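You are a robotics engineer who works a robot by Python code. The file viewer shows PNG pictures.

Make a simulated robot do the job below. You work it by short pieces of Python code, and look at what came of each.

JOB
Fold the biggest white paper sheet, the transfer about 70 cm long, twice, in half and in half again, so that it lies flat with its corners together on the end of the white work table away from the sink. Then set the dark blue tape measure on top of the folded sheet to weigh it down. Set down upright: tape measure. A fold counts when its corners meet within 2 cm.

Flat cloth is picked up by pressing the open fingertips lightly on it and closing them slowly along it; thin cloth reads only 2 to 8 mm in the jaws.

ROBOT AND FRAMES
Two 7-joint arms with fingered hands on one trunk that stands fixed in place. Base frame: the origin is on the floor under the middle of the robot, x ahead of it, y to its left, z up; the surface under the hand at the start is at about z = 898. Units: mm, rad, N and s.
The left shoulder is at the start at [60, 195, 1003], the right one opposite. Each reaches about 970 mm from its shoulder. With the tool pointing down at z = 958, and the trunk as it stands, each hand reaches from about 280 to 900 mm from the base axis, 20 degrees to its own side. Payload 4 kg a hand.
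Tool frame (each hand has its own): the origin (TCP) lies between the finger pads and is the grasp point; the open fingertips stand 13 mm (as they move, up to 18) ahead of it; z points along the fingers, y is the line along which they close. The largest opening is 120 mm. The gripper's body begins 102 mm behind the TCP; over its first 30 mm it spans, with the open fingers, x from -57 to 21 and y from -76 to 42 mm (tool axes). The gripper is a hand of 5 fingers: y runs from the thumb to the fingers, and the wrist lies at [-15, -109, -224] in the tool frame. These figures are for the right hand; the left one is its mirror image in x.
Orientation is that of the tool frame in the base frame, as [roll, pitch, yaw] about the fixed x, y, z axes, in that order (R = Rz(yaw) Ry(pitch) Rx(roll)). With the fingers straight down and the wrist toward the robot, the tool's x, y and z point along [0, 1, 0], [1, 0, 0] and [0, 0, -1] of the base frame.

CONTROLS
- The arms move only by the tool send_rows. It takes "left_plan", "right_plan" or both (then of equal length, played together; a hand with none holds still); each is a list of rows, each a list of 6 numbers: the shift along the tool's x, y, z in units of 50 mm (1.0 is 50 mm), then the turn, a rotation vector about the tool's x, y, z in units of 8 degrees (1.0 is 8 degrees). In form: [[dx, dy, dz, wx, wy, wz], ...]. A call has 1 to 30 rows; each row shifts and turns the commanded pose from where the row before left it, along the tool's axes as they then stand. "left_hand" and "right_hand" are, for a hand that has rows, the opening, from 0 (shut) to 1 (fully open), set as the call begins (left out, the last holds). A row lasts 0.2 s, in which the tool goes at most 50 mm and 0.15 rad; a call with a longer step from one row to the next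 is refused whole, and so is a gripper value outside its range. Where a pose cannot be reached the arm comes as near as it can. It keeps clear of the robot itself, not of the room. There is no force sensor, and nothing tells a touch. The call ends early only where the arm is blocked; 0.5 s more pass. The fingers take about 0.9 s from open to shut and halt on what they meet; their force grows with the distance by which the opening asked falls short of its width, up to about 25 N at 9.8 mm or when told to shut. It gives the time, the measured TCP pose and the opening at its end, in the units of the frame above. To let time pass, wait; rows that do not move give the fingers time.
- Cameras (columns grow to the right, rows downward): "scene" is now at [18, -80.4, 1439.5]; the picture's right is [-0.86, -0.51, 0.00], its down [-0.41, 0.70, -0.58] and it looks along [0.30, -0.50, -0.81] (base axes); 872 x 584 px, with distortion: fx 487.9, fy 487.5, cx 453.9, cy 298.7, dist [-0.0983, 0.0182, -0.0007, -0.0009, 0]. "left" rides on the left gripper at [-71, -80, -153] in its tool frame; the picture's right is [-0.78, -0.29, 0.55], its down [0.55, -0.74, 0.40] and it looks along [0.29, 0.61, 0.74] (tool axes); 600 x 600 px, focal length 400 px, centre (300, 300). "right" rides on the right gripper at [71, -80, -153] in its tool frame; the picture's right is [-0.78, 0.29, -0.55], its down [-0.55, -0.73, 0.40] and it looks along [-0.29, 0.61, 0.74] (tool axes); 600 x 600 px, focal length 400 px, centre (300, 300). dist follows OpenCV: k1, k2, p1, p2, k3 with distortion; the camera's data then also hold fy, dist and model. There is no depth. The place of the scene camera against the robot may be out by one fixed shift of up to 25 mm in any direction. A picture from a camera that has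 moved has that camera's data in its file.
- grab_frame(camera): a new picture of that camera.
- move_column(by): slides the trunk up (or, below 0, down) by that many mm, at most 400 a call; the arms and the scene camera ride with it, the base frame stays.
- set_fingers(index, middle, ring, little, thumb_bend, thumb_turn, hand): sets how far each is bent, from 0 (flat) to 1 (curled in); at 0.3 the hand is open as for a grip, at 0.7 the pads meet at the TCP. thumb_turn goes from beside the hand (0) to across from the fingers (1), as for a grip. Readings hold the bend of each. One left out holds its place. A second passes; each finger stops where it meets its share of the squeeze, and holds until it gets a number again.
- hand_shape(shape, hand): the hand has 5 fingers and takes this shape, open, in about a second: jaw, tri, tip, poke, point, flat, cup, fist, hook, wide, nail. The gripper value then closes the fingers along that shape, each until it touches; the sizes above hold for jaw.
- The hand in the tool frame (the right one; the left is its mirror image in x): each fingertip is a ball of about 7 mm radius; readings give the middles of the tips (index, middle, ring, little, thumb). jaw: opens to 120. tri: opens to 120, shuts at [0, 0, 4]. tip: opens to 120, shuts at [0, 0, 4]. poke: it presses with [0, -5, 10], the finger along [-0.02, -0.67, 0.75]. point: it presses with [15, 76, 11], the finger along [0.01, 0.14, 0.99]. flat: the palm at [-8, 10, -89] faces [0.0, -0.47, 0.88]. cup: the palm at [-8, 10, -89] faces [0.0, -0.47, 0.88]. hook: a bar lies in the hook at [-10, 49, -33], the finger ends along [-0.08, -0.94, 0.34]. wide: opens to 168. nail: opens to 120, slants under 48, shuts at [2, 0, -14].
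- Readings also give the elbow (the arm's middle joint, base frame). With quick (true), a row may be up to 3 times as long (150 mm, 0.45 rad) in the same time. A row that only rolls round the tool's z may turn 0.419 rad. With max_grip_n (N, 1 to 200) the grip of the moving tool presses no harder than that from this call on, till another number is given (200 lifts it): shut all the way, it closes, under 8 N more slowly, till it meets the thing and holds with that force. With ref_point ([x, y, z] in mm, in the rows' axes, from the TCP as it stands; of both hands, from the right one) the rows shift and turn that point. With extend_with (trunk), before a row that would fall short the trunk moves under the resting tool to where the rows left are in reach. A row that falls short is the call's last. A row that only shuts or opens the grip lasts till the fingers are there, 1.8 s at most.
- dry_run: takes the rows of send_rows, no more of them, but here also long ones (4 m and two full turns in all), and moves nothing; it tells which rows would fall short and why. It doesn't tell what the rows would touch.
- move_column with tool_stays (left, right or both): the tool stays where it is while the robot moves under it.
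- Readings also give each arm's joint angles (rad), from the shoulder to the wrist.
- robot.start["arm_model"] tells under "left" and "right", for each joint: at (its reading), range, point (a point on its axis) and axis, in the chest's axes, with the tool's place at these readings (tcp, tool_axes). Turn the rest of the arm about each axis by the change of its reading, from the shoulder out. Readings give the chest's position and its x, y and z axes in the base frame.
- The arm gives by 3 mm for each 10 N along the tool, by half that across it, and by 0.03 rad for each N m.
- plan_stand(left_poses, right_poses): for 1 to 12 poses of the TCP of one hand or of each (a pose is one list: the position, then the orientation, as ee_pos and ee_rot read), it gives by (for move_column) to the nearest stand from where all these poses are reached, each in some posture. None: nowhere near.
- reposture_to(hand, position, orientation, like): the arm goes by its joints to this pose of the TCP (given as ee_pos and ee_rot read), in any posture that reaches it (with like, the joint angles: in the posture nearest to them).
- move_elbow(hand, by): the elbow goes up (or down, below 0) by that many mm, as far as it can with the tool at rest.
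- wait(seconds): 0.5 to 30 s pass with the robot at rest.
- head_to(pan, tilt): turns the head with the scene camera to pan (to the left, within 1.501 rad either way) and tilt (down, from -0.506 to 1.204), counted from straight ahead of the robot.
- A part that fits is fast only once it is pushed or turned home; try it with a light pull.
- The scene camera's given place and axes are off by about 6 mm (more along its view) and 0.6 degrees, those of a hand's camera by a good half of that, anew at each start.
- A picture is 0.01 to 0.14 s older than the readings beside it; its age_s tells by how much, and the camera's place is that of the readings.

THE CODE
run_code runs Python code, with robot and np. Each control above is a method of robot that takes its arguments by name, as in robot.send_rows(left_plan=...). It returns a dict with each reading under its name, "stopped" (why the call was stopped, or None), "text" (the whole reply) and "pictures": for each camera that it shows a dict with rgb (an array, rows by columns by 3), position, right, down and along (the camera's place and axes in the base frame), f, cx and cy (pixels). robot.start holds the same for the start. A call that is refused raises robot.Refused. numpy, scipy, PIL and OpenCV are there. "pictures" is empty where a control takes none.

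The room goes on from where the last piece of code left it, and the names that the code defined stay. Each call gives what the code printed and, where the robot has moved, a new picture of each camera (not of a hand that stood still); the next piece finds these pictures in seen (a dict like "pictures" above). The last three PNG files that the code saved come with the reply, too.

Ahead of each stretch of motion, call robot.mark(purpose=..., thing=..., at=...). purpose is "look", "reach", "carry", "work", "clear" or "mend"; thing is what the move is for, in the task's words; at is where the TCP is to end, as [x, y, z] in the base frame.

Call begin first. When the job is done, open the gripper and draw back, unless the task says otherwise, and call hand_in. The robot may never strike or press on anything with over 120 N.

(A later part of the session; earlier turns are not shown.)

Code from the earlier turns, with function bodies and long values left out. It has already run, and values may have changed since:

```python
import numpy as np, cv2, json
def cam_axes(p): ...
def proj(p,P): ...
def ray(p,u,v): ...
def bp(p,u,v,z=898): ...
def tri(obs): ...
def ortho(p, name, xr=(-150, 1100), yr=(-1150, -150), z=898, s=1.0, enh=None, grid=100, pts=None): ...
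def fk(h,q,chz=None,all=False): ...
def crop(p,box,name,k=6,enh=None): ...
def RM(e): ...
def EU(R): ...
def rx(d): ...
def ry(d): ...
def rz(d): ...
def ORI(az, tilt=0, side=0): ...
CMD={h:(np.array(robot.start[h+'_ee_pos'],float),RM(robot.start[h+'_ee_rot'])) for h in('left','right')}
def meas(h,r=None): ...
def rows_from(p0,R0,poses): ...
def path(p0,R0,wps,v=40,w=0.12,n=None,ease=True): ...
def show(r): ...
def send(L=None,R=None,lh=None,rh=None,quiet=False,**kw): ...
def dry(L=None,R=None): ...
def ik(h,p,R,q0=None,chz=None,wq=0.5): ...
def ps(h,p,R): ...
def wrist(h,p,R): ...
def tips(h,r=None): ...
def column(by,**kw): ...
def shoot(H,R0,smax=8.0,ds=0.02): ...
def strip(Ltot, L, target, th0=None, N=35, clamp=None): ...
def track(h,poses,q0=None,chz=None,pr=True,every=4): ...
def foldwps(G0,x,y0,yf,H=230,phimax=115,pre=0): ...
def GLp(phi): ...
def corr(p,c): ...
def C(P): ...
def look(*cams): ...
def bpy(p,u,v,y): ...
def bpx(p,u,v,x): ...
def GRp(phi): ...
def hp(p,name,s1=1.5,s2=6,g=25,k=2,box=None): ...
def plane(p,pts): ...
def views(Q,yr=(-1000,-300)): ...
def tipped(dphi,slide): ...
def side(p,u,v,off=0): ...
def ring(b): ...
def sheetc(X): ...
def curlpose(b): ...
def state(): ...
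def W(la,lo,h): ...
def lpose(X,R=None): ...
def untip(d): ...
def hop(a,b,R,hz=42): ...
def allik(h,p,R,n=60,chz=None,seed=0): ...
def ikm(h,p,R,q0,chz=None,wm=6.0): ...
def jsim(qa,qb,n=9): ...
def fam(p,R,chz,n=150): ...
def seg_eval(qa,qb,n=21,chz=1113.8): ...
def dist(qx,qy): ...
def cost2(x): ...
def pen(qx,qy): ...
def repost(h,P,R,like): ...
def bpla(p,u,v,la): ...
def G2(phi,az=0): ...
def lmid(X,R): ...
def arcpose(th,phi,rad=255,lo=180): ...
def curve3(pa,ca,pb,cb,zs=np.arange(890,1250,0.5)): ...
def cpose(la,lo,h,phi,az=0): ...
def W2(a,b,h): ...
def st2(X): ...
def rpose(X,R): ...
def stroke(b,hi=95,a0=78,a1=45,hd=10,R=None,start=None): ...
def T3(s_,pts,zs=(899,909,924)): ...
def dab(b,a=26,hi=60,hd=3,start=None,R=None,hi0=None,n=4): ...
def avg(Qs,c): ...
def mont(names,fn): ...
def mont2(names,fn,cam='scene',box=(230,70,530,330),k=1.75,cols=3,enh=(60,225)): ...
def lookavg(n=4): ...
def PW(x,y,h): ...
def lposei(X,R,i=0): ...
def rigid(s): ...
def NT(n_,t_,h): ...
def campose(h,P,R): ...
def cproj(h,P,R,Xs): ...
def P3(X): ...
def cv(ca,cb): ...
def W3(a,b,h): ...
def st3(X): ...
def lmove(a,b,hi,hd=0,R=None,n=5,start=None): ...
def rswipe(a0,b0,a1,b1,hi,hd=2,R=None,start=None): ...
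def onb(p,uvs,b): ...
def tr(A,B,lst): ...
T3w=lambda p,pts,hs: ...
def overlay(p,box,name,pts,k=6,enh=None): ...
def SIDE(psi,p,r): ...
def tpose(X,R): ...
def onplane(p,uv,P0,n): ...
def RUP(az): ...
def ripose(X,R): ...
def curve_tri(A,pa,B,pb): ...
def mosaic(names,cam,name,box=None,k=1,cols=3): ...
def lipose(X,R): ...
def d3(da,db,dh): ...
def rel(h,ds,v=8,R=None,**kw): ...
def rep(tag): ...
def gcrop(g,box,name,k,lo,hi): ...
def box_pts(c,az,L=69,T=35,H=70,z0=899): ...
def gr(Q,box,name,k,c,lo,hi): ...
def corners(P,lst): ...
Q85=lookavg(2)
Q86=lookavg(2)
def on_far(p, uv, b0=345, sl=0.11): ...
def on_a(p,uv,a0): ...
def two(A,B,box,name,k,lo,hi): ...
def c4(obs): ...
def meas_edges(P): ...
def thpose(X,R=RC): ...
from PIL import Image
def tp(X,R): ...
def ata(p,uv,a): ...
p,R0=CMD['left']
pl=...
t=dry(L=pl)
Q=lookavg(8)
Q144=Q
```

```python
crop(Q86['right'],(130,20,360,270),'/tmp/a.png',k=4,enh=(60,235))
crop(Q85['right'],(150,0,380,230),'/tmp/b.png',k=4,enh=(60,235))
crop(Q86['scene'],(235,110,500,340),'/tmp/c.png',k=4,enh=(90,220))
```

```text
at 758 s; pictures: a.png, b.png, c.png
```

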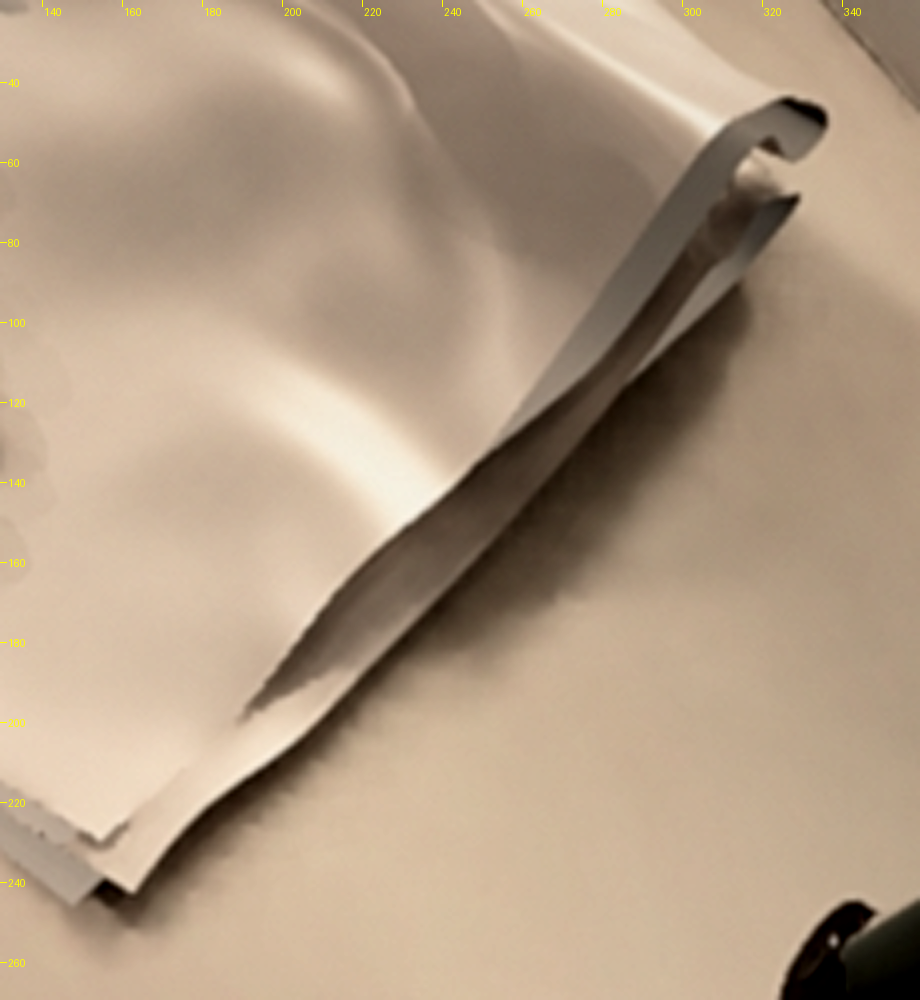

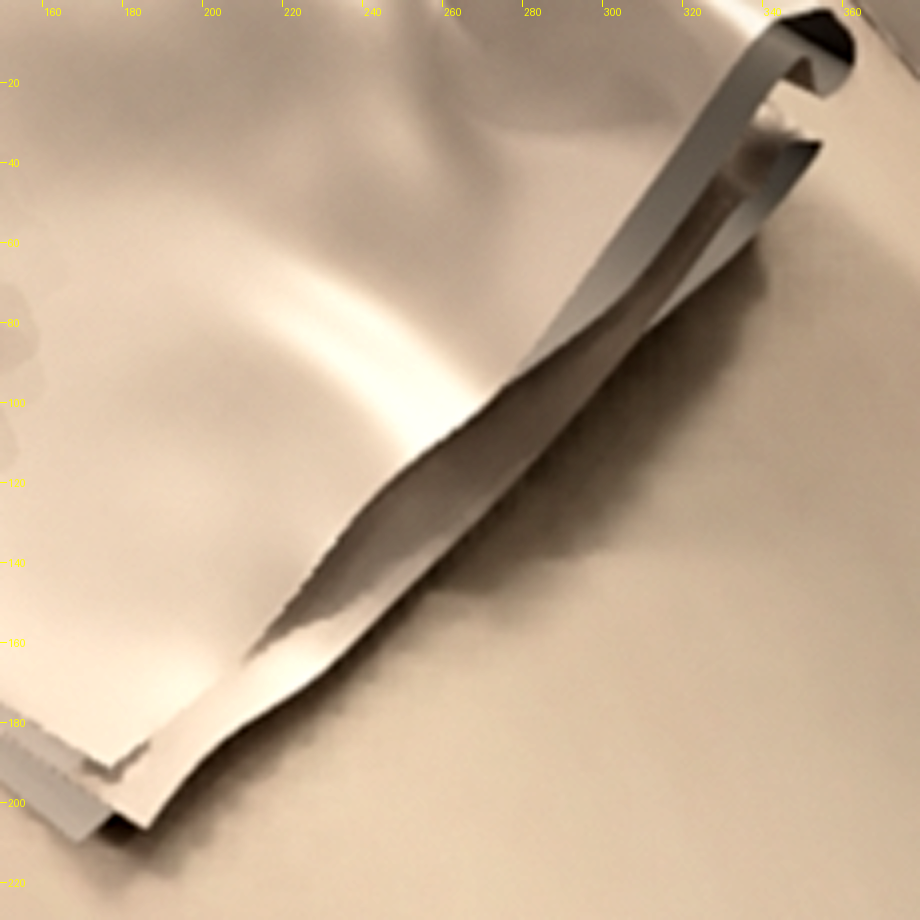

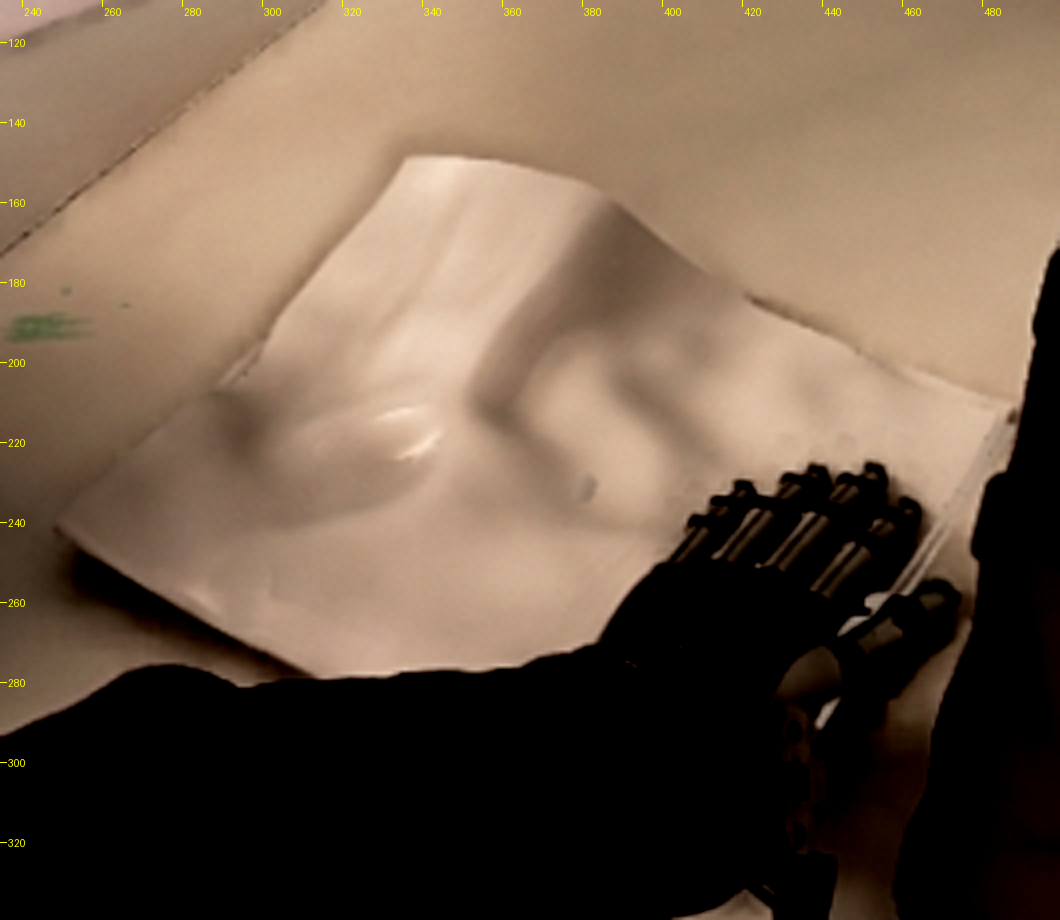

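```python
tr(Q86['right'],Q86['scene'],[('top tip',(336,50),(336,149)),('top tip b',(328,44),(340,148.5)),('ridge',(310,52),(384,158)),('B2',(154.5,229),(484,210))])
tr(Q86['right'],Q85['right'],[('top tip',(336,50),(363,12)),('bot tip',(329.5,68.5),(355,35)),('B2',(154.5,229),(177,191)),('T1',(163,242.5),(186,206.5)),('B1',(148,245.5),(169,209.5))])
T3w(Q86['right'],[('bot tip',(329.5,68.5))],[0,10,20,30,40])
tr(Q144['left'],Q144['scene'],[('bump',(432,90),(322,213))])
```

```text
top tip [276.1  13.4  43.4] [[0.6, -0.3], [0.1, 0.4]]
top tip b [266.9  29.7  51.5] [[3.3, -1.6], [0.4, 2.0]]
ridge [255.8 131.2  70.9] [[-2.4, 1.1], [-0.2, -1.2]]
B2 [243.4 336.8  11. ] [[3.4, -2.3], [0.9, 1.1]]
top tip [273.7  55.8  59.5] [[-1.0, -0.9], [1.1, 1.0]]
bot tip [280.   44.7  36.4] [[-0.6, -0.6], [0.7, 0.6]]
B2 [242.8 345.5  18.5] [[-1.0, -0.6], [1.1, 0.7]]
T1 [251.4 348.5  15.6] [[-1.2, -0.7], [1.3, 0.9]]
B1 [245.1 354.6  12.2] [[-1.3, -0.7], [1.4, 0.8]]
bot tip [[283.0, -39.0, 0.0], [283.0, -16.0, 10.0], [282.0, 7.0, 20.0], [281.0, 30.0, 30.0], [281.0, 53.0, 40.0]]
bump [125.   58.8  29.2] [[6.0, 1.4], [-1.1, -2.2]]
at 758 s; pictures: none, as the robot has not moved
```

```python
ims=[globals()[n]['left']['rgb'] for n in ['Q96','Q97','Q98','Q99','Q100','Q140']]
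im=np.vstack([np.hstack(ims[:3]),np.hstack(ims[3:])])
Image.fromarray(np.clip((im.astype(float)-50)*255/185,0,255).astype(np.uint8)).save('/tmp/a.png')
ims=[]
for n in ['Q87','Q88','Q89','Q90','Q91','Q92','Q93','Q94','Q95']:
    ims.append(cv2.resize(globals()[n]['right']['rgb'],(500,500)))
im=np.vstack([np.hstack(ims[i:i+3]) for i in (0,3,6)])
Image.fromarray(np.clip((im.astype(float)-50)*255/185,0,255).astype(np.uint8)).save('/tmp/b.png')
for n in ['Q87','Q88','Q89','Q90','Q91','Q92','Q93','Q94','Q95','Q96','Q97','Q98','Q99','Q100']:
    q=globals()[n]['right']; 
    Rc=np.array([q['right'],q['down'],q['along']]).T
    Rt=np.array([[-0.78,0.29,-0.55],[-0.55,-0.73,0.40],[-0.29,0.61,0.74]]).T
    R=Rc@np.linalg.inv(Rt); p=np.array(q['position'])-R@np.array([71,-80,-153])
    print(n,np.round(st3(p+R@np.array([-2,-3,43.5]))))
```

```text
Q87 [202. 165.  82.]
Q88 [203. 146.  14.]
Q89 [209.  85.  14.]
Q90 [212.  68.   4.]
Q91 [209. 163.  84.]
Q92 [210. 160.   9.]
Q93 [211. 128.  10.]
Q94 [211. 128.   4.]
Q95 [212. 128.   2.]
Q96 [212. 128.   2.]
Q97 [212. 128.   2.]
Q98 [211. 140.   2.]
Q99 [215. 203.   6.]
Q100 [221. 200.   6.]
at 758 s; pictures: a.png, b.png
```

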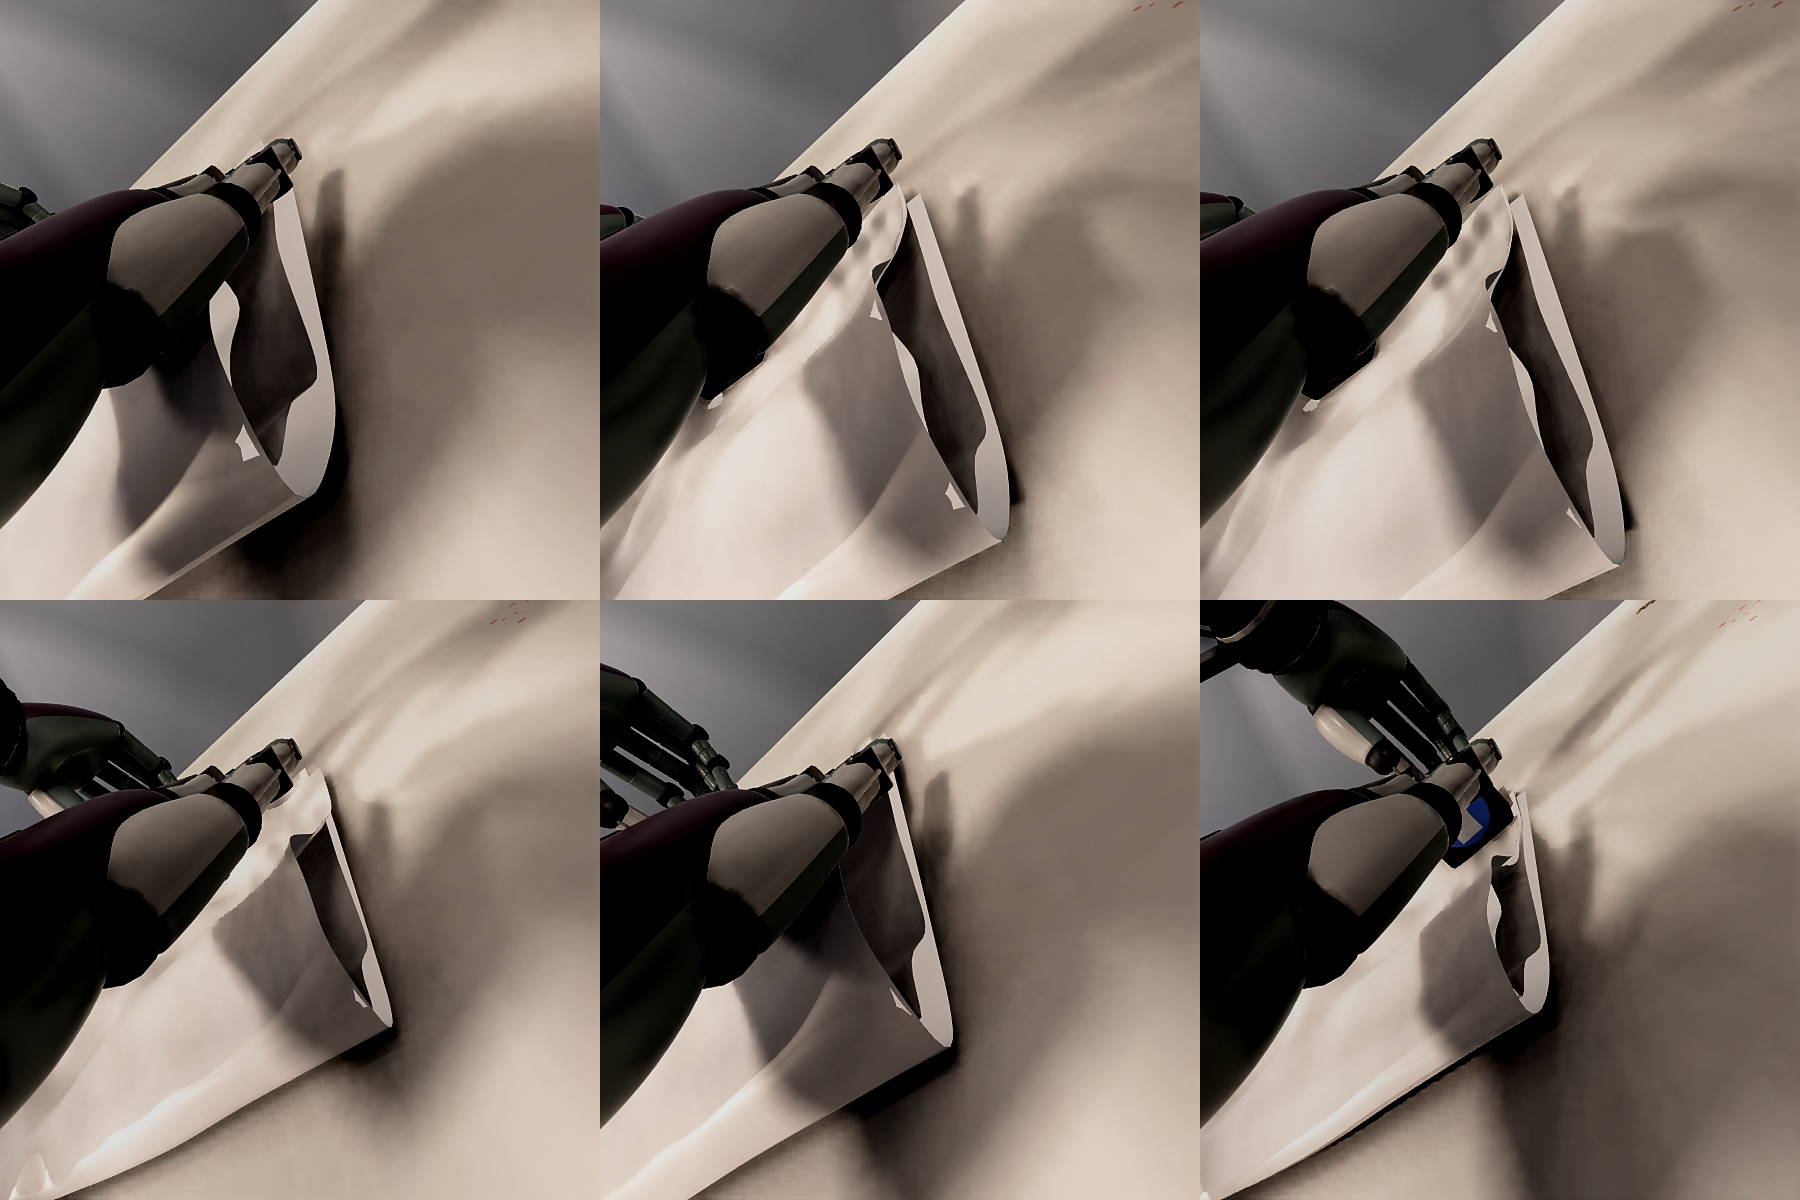

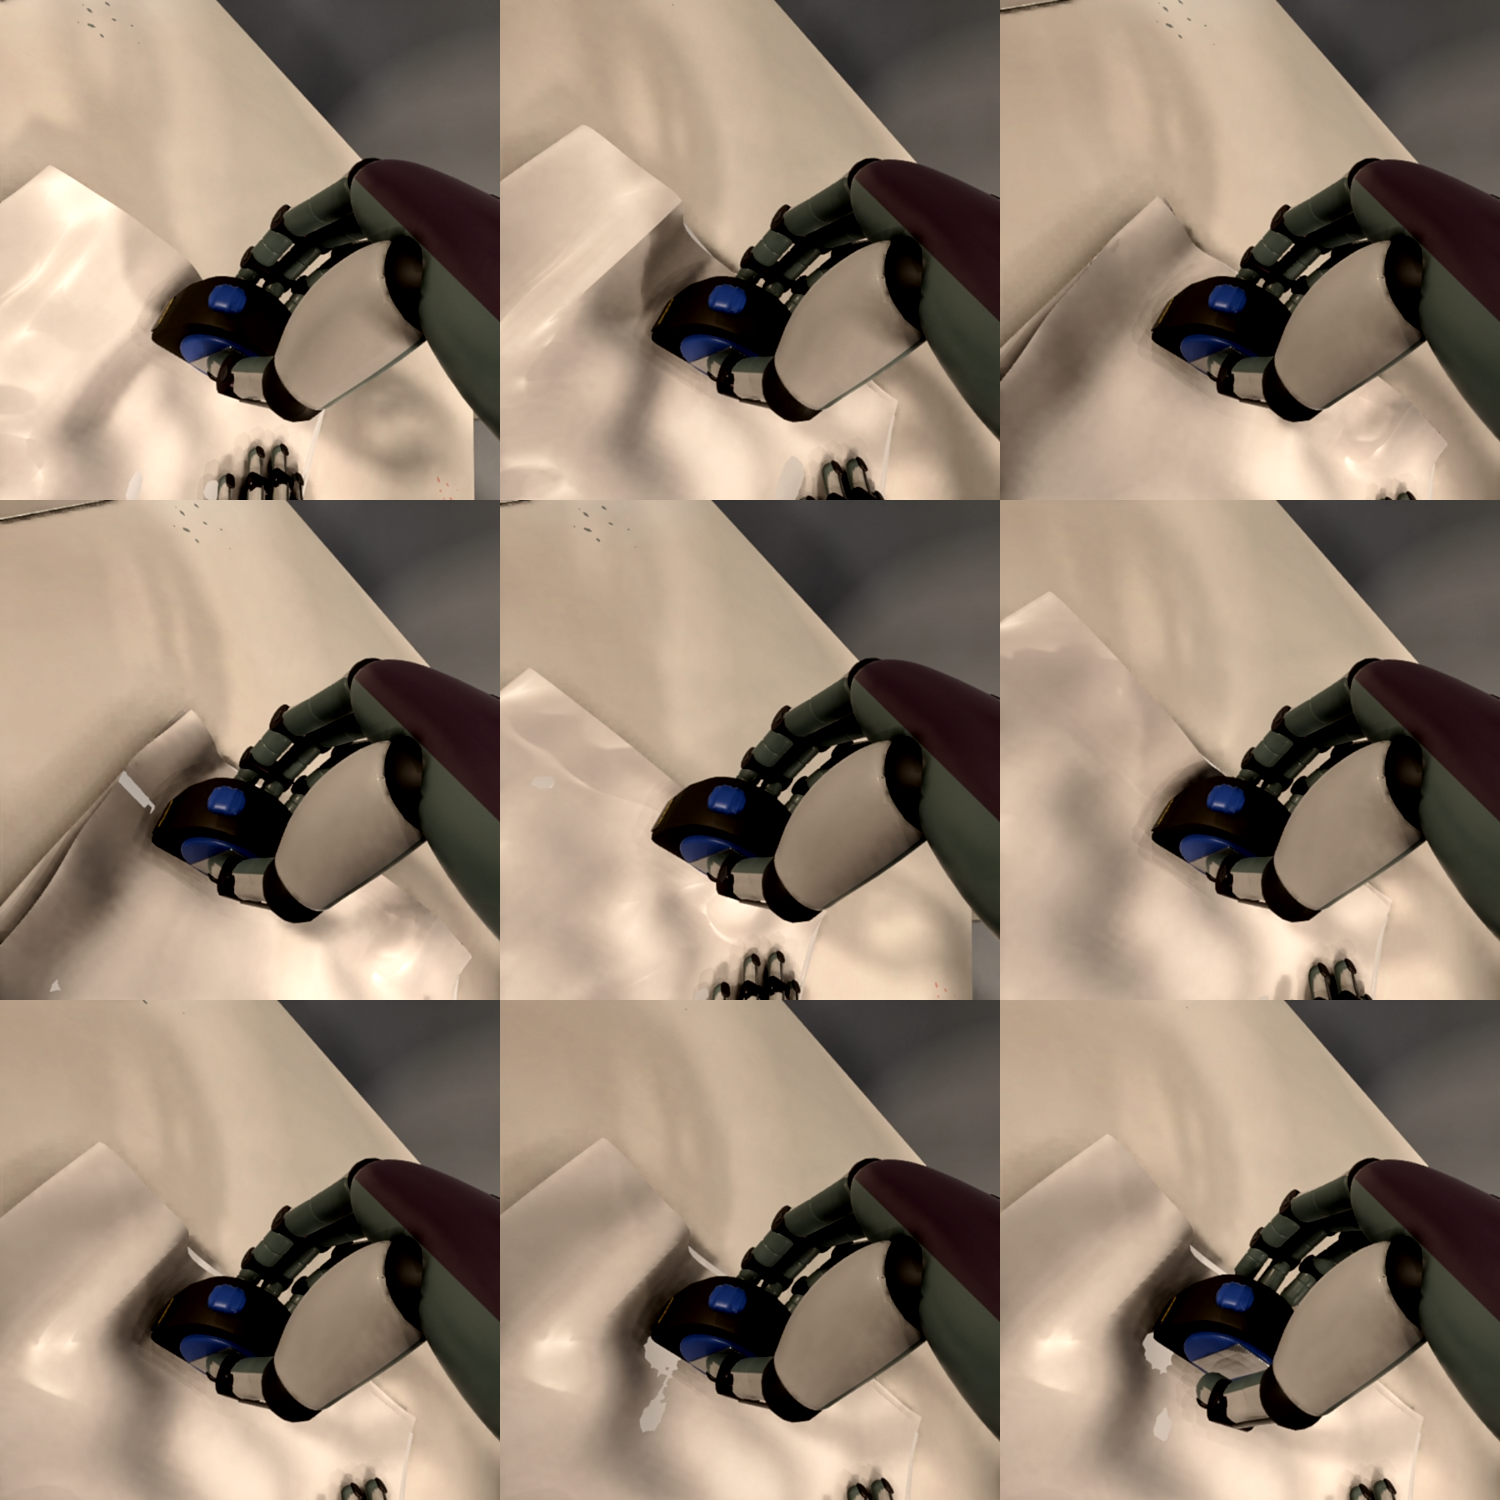

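```python
robot.mark(purpose='clear',thing='dark blue tape measure',at=(CMD['right'][0]+d3(0,0,72)).tolist())
r=send(R=[CMD['right']]*3,rh=0.48)
Q145=lookavg(3)
if not r['stopped']:
    r=send(R=rel('right',[(0,0,30),(0,0,72)],v=18))
rep('')
Q146=lookavg(6)
crop(Q146['right'],(130,330,350,550),'/tmp/a.png',k=4,enh=(40,225))
Image.fromarray(Q145['right']['rgb'].astype(np.uint8)).save('/tmp/b.png')
```

```text
left [ 681.9 -318.9  917.6] [ 2.768 -0.028  0.104] w 45.1 err [1.8 4.1 4. ] 0.4 q [-0.17  1.53  1.02  0.84 -0.66  0.64 -0.9 ] elb [ 404.  108. 1152.]
right [ 344.5 -658.4  944.3] [-3.141e+00 -1.000e-03  2.120e-01] w 58.6 err [ 2.2 -2.1  0.8] 0.2 q [ 0.48  0.14 -0.55  2.22 -2.    0.32  2.23] elb [ 124. -364. 1428.]
clock 759.6 chest [1.9, -2.0, 1125.1] stopped None
left [ 681.9 -318.9  917.5] [ 2.768 -0.028  0.104] w 45.1 err [1.8 4.1 3.9] 0.4 q [-0.17  1.53  1.02  0.84 -0.66  0.64 -0.9 ] elb [ 404.  108. 1152.]
right [ 344.6 -655.4 1015.5] [-3.141e+00 -1.000e-03  2.120e-01] w 58.6 err [ 2.3  0.9 -0. ] 0.2 q [ 0.37 -0.01 -0.5   2.2  -1.5   0.46  1.73] elb [  81. -343. 1449.]
clock 761.3 chest [1.8, -1.9, 1125.1] stopped None
 [0.0, 0.0, 0.0, 0.0, 0.34, 0.0] [0.51, 0.51, 0.51, 0.51, 0.5, 1.0]
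[[55.7, -80.2, 84.9], [69.9, -101.9, 82.9], [60.3, -126.1, 86.1], [34.3, -149.3, 91.2], [5.5, -48.8, 93.9]]
[[266.0, 282.4, 110.9], [267.1, 300.5, 112.1], [267.8, 317.2, 116.4], [271.3, 331.8, 131.3], [193.2, 291.0, 112.4]]
at 761 s; pictures: scene, right, a.png, b.png
```

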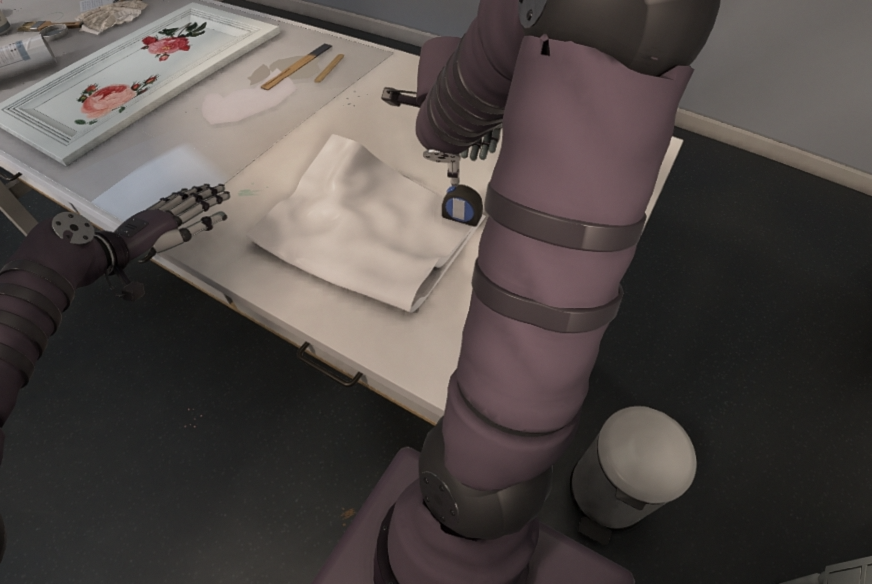

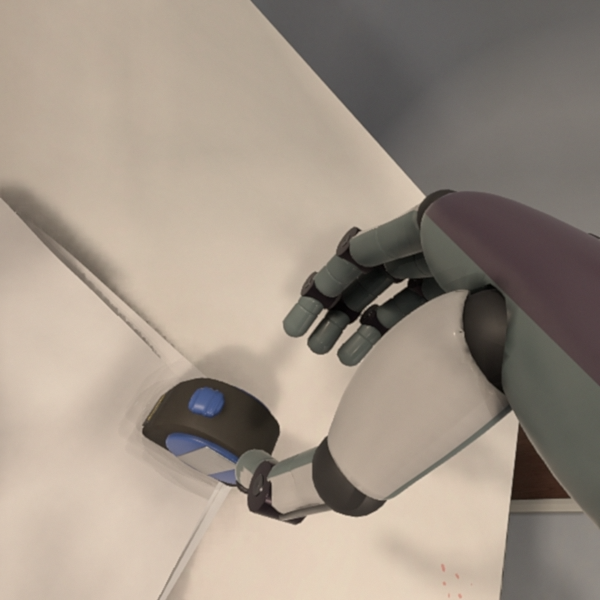

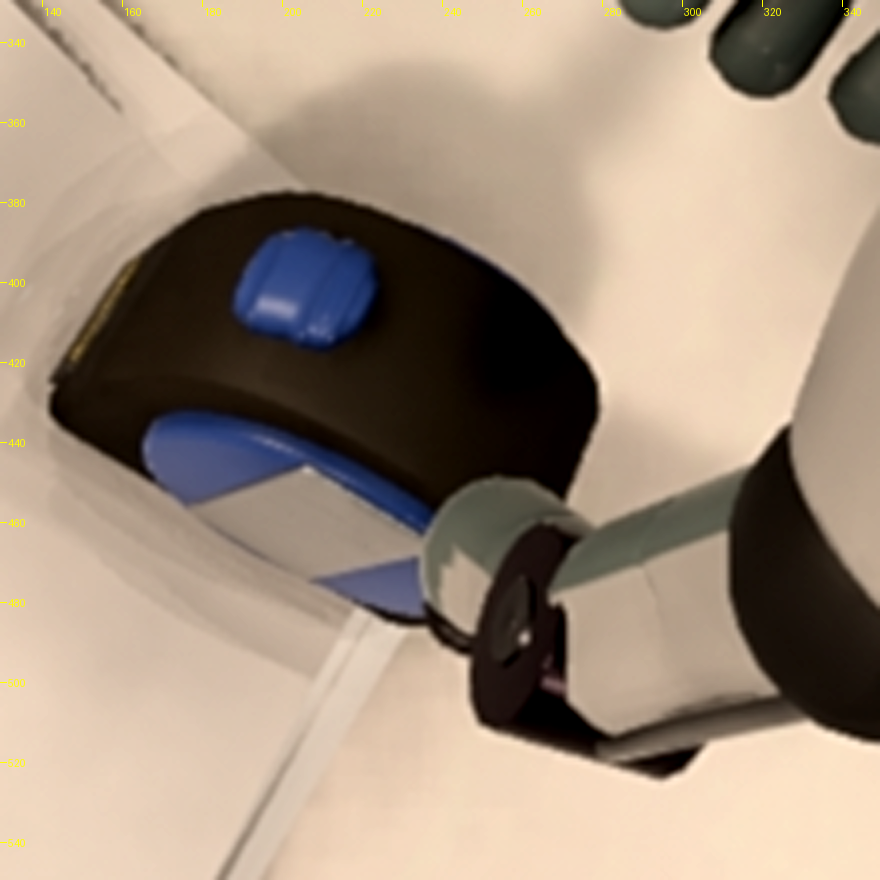

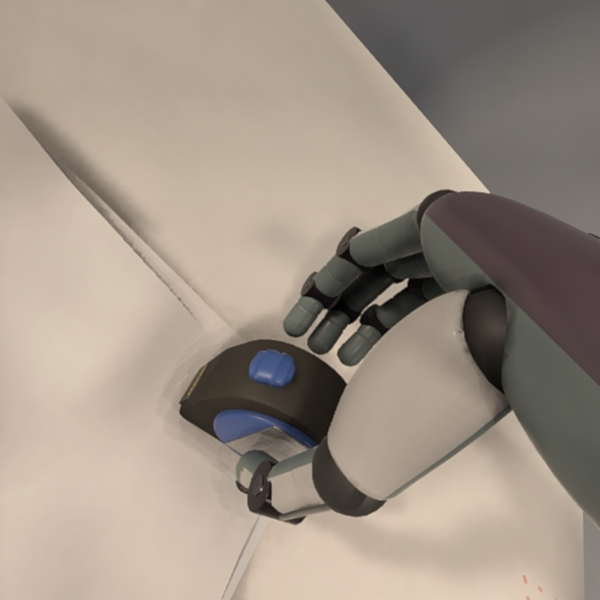

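```python
Rr=Q146['right']
T3w(Rr,[('B2 far1',(217.5,482)),('B2 far2',(200,515)),('B2 far3',(184,548))],[3,8,14])
T3w(Rr,[('B1 far1',(230,487)),('B1 far3',(195,548))],[0])
T3w(Rr,[('B2 op1',(134,330)),('B2 op2',(160,357)),('B2 op3',(177,377))],[3,8])
T3w(Rr,[('T1 op1',(155,330)),('T1 op2',(205,377))],[1,4])
overlay(Rr,(100,300,320,560),'/tmp/a.png',[('B2',W3(244,325,3)),('T1',W3(258,329,3)),('B1',W3(246,335,0))]+box_pts(W3(229,293,0)[:2],12,L=66,T=30,H=66,z0=901),k=4,enh=(120,225))
crop(Q146['scene'],(400,160,500,320),'/tmp/b.png',k=6,enh=(30,220))
```

```text
B2 far1 [[209.0, 318.0, 3.0], [208.0, 316.0, 8.0], [206.0, 314.0, 14.0]]
B2 far2 [[188.0, 316.0, 3.0], [187.0, 314.0, 8.0], [186.0, 312.0, 14.0]]
B2 far3 [[169.0, 316.0, 3.0], [168.0, 314.0, 8.0], [168.0, 312.0, 14.0]]
B1 far1 [[210.0, 328.0, 0.0]]
B1 far3 [[172.0, 323.0, 0.0]]
B2 op1 [[266.0, 219.0, 3.0], [264.0, 219.0, 8.0]]
B2 op2 [[260.0, 243.0, 3.0], [257.0, 243.0, 8.0]]
B2 op3 [[254.0, 260.0, 3.0], [252.0, 259.0, 8.0]]
T1 op1 [[275.0, 230.0, 1.0], [274.0, 230.0, 4.0]]
T1 op2 [[265.0, 277.0, 1.0], [264.0, 277.0, 4.0]]
at 761 s; pictures: a.png, b.png
```

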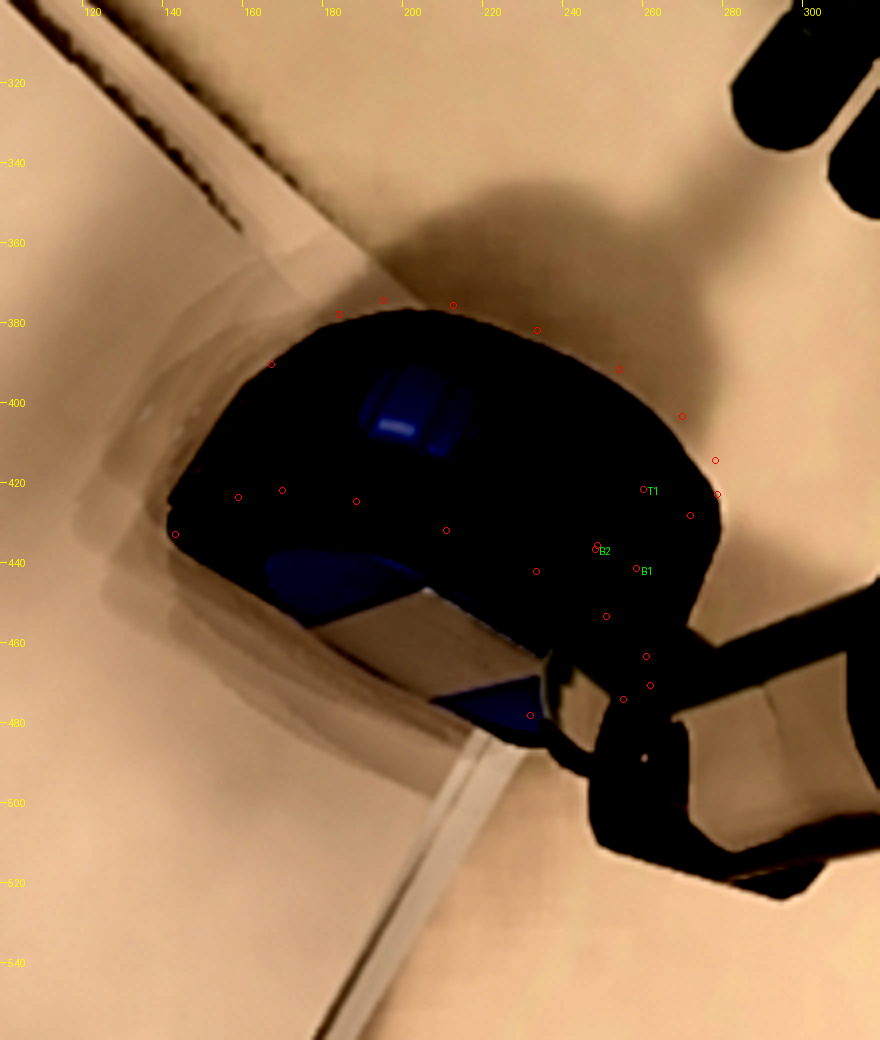

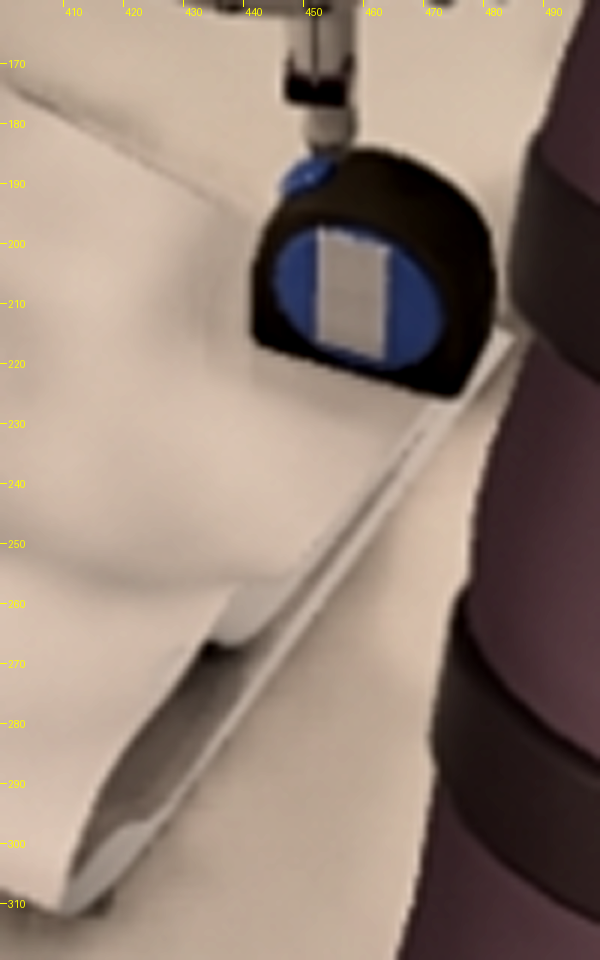

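```python
p,R0=CMD['right']
Rp=ORI(-72)
tgt=W3(258,22,100)
pl=path(p,R0,[(W3(240,200,122),ORI(-76)),(W3(256,50,116),Rp),(tgt,Rp)],v=40)
pl2=pl+path(tgt,Rp,[(W3(258,6,12),Rp)],v=20)
t=dry(R=pl2); print(len(pl),t)
if 'every row' in t:
    robot.mark(purpose='reach',thing='white paper sheet',at=tgt.tolist())
    r=send(R=pl,rh=0.08,max_grip_n=10); rep('')
    Q147=lookavg(3)
    crop(Q147['left'],(250,0,450,200),'/tmp/a.png',k=4,enh=(40,225))
```

```text
8 every row is in reach
right fingertips at the last pose, as now bent (base frame): [[647.0, -667.0, 907.0], [631.0, -672.0, 907.0], [615.0, -677.0, 912.0], [601.0, -685.0, 927.0], [619.0, -599.0, 908.0]]
left [ 681.6 -318.7  917.4] [ 2.768 -0.028  0.104] w 45.1 err [1.5 4.3 3.8] 0.4 q [-0.17  1.52  1.02  0.86 -0.66  0.64 -0.89] elb [ 401.  106. 1155.]
right [ 612.3 -636.  1002.8] [-3.141 -0.004  0.315] w 10.0 err [-0.8 -0.1  3.8] 0.2 q [ 0.29  0.57 -0.26  1.46 -1.02  0.67  1.44] elb [ 268. -357. 1363.]
clock 764.4 chest [3.2, -0.4, 1125.9] stopped None
 [0.0, 0.0, 0.0, 0.0, 0.34, 0.0] [0.67, 0.67, 0.67, 0.66, 0.67, 1.0]
[[55.5, -80.0, 84.8], [69.7, -101.6, 82.8], [60.0, -125.9, 86.0], [34.1, -149.0, 91.1], [5.2, -48.6, 93.8]]
[[268.2, 15.1, 98.7], [271.7, 31.9, 99.1], [275.0, 48.7, 103.4], [279.8, 63.4, 118.2], [245.4, 24.9, 99.4]]
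at 764 s; pictures: scene, right, a.png
```

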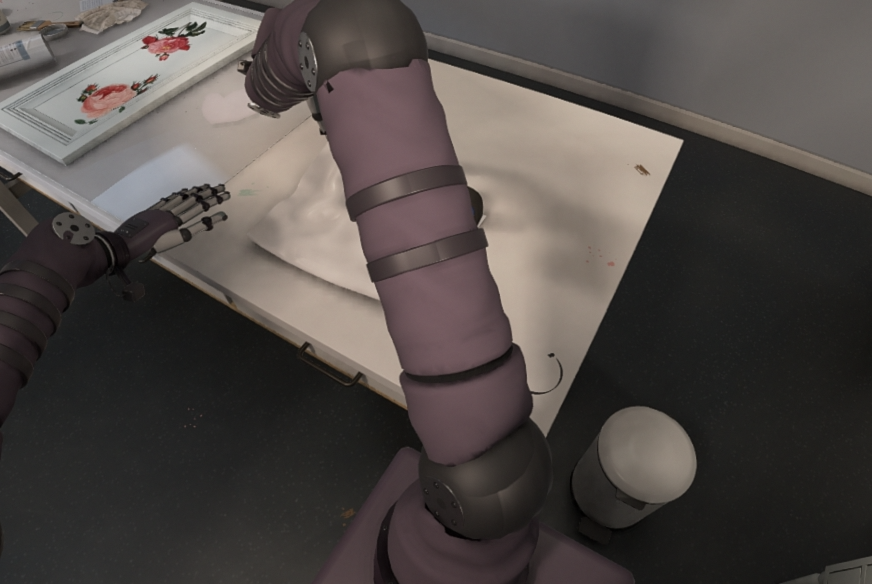

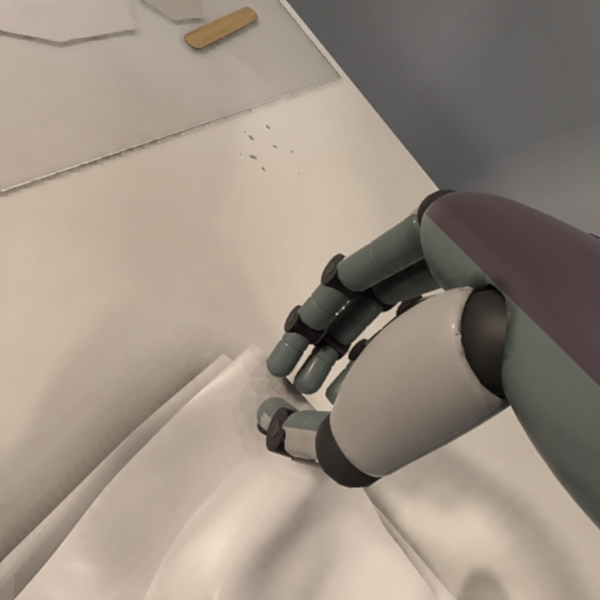

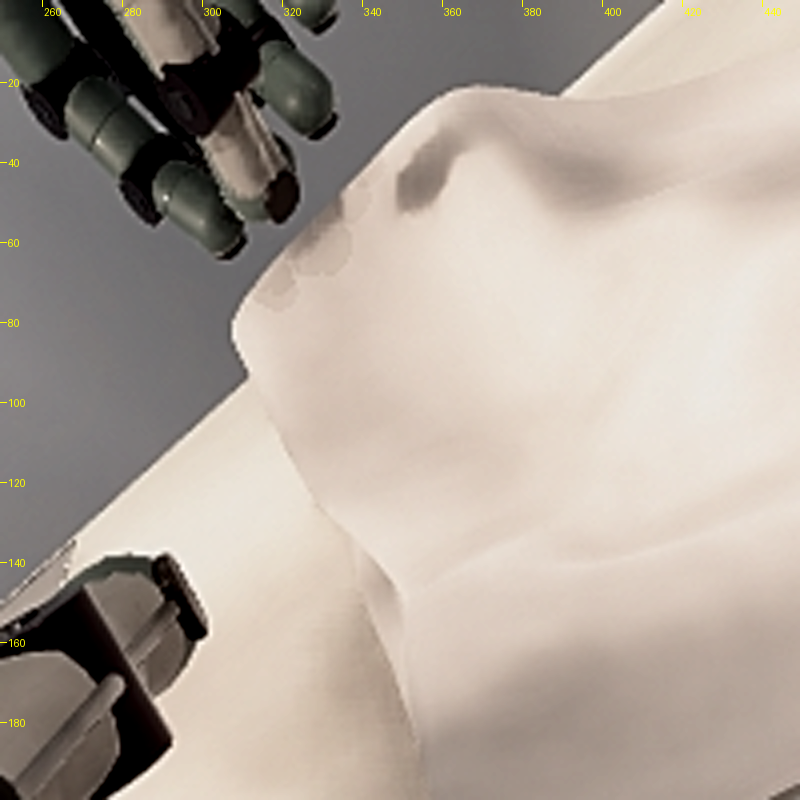

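```python
Rr=Q147['right']
tr(Rr,Q147['left'],[('top tip',(252,346),(308,82))])
T3w(Rr,[('bot tip',(226,354)),('bot crease',(100,470)),('bot crease2',(5,570))],[10,20,30,40,50,60])
T3w(Rr,[('top crease',(130,460)),('top crease2',(15,595))],[30,40,50,60,70])
crop(Rr,(0,320,420,600),'/tmp/a.png',k=3,enh=(90,225))
```

```text
top tip [281.3   4.3  76.1] [[1.8, 1.4], [-0.8, 1.1]]
bot tip [[304.0, 5.0, 10.0], [299.0, 4.0, 20.0], [293.0, 2.0, 30.0], [288.0, 0.0, 40.0], [282.0, -2.0, 50.0], [277.0, -3.0, 60.0]]
bot crease [[206.0, -14.0, 10.0], [204.0, -15.0, 20.0], [203.0, -16.0, 30.0], [202.0, -17.0, 40.0], [200.0, -18.0, 50.0], [199.0, -18.0, 60.0]]
bot crease2 [[155.0, -20.0, 10.0], [156.0, -20.0, 20.0], [156.0, -21.0, 30.0], [157.0, -22.0, 40.0], [158.0, -22.0, 50.0], [158.0, -23.0, 60.0]]
top crease [[214.0, -7.0, 30.0], [212.0, -8.0, 40.0], [210.0, -10.0, 50.0], [208.0, -11.0, 60.0], [206.0, -12.0, 70.0]]
top crease2 [[152.0, -12.0, 30.0], [153.0, -13.0, 40.0], [153.0, -14.0, 50.0], [154.0, -15.0, 60.0], [155.0, -16.0, 70.0]]
at 764 s; pictures: a.png
```

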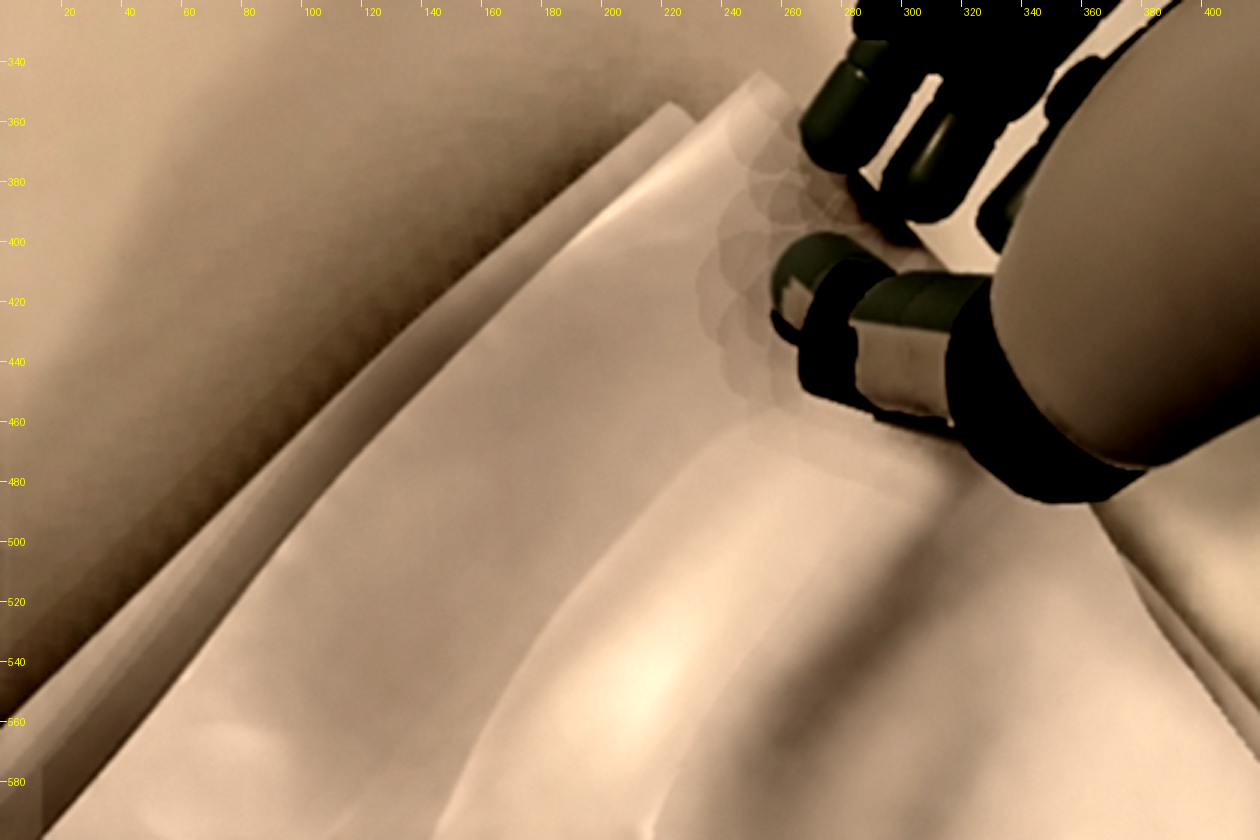

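```python
robot.mark(purpose='work',thing='white paper sheet',at=W3(252,8,12).tolist())
p,R0=CMD['right']
pl=path(p,R0,[(W3(251,20,80),R0),(W3(252,13,36),R0)],v=14)
r=send(R=pl); rep('')
Q148=lookavg(3)
crop(Q148['left'],(250,0,600,260),'/tmp/a.png',k=3,enh=(40,225))
```

```text
left [ 681.6 -318.8  917.3] [ 2.768 -0.028  0.104] w 45.1 err [1.5 4.2 3.7] 0.4 q [-0.17  1.52  1.02  0.86 -0.66  0.64 -0.89] elb [ 401.  106. 1155.]
right [ 621.  -630.2  935.7] [-3.141 -0.004  0.315] w 10.0 err [ 0.  -1.8  0.7] 0.2 q [ 0.27  0.68 -0.34  1.49 -1.09  0.56  1.58] elb [ 299. -354. 1336.]
clock 765.9 chest [3.4, -0.5, 1125.9] stopped None
 [0.0, 0.0, 0.0, 0.0, 0.34, 0.0] [0.67, 0.67, 0.67, 0.66, 0.67, 1.0]
[[55.6, -80.0, 84.7], [69.8, -101.6, 82.7], [60.1, -125.8, 85.9], [34.2, -149.0, 91.0], [5.3, -48.6, 93.7]]
[[264.0, 5.5, 31.6], [267.5, 22.3, 32.0], [270.8, 39.1, 36.3], [275.6, 53.9, 51.1], [241.2, 15.3, 32.3]]
at 766 s; pictures: scene, right, a.png
```

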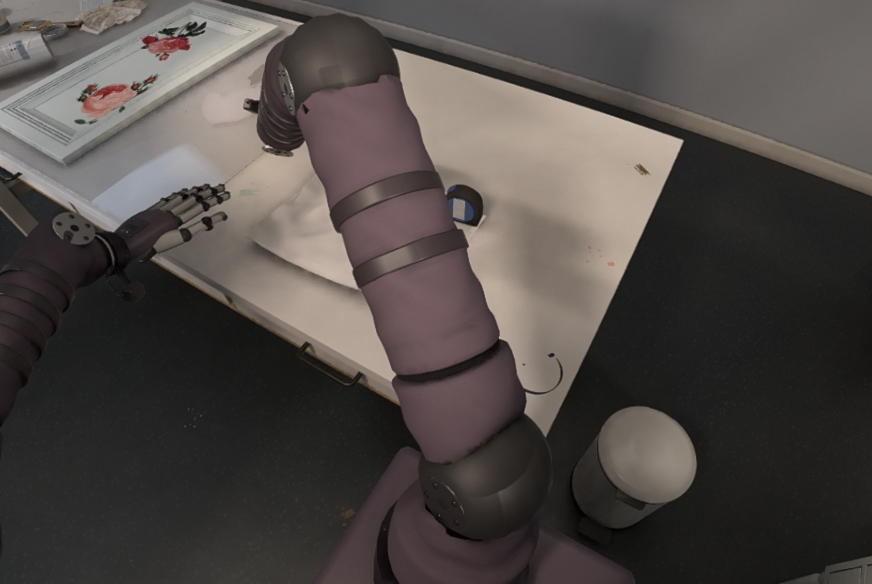

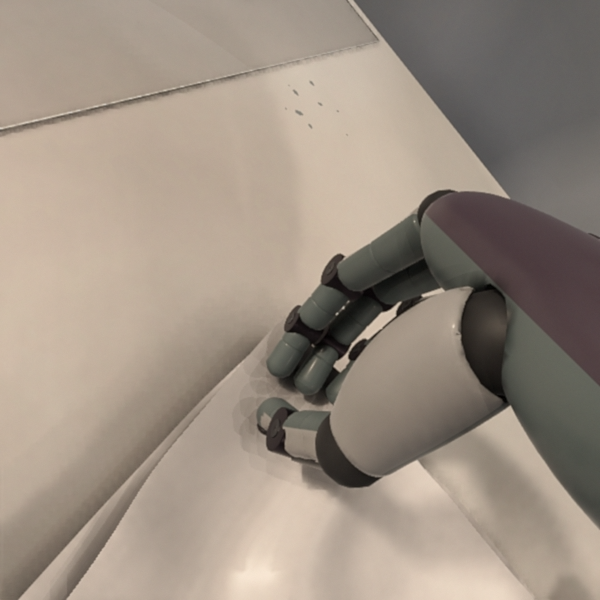

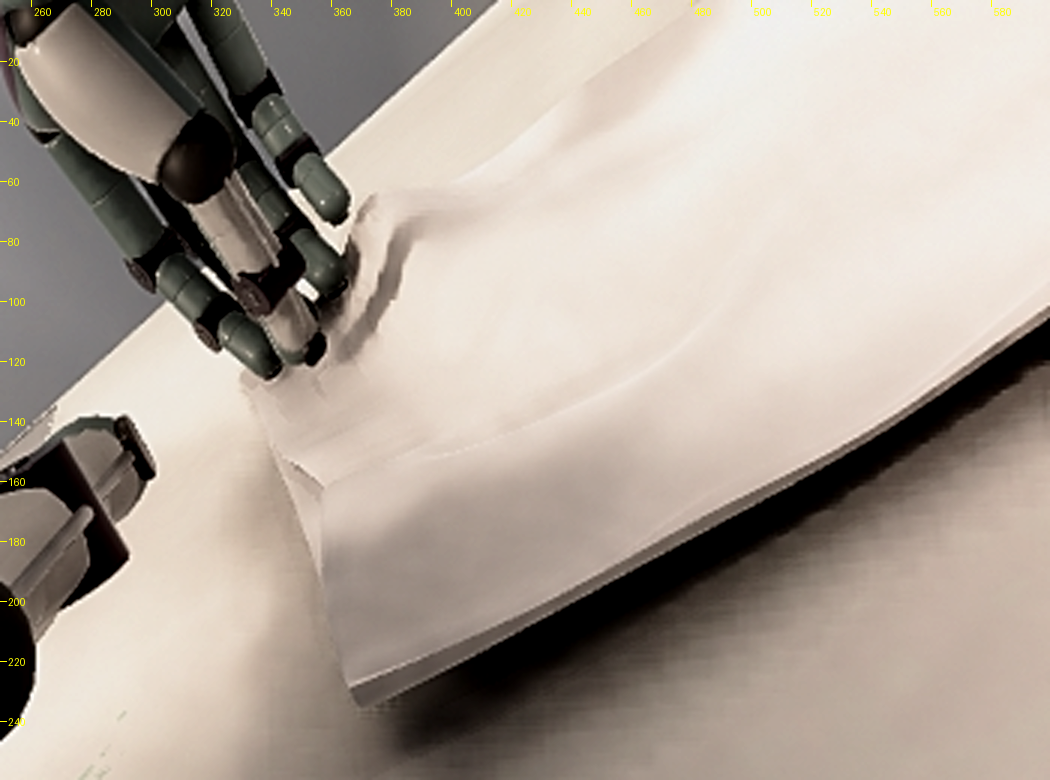

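```python
p,R0=CMD['right']
pl=path(p,R0,[(W3(252,10,11),R0)],v=7)
r=send(R=pl+[pl[-1]]*5); rep('')
Q149=lookavg(3)
crop(Q149['left'],(250,0,600,260),'/tmp/a.png',k=3,enh=(40,225))
```

```text
left [ 681.5 -318.7  917.4] [ 2.768 -0.028  0.104] w 45.1 err [1.4 4.3 3.8] 0.4 q [-0.17  1.53  1.02  0.85 -0.66  0.64 -0.89] elb [ 401.  106. 1155.]
right [ 623.6 -630.8  912.4] [-3.141 -0.004  0.315] w 9.3 err [-0.3 -2.9  2.4] 0.2 q [ 0.29  0.72 -0.33  1.48 -1.13  0.54  1.64] elb [ 304. -359. 1323.]
clock 768.5 chest [3.1, -0.2, 1125.7] stopped None
 [0.0, 0.0, 0.0, 0.0, 0.34, 0.0] [0.67, 0.67, 0.67, 0.66, 0.67, 1.0]
[[55.4, -79.9, 84.8], [69.7, -101.5, 82.8], [60.0, -125.8, 86.0], [34.1, -148.9, 91.1], [5.2, -48.5, 93.8]]
[[265.0, 3.1, 8.3], [268.9, 20.1, 7.9], [271.9, 36.7, 13.0], [276.6, 51.4, 27.8], [242.3, 12.9, 9.0]]
at 768 s; pictures: scene, right, a.png
```

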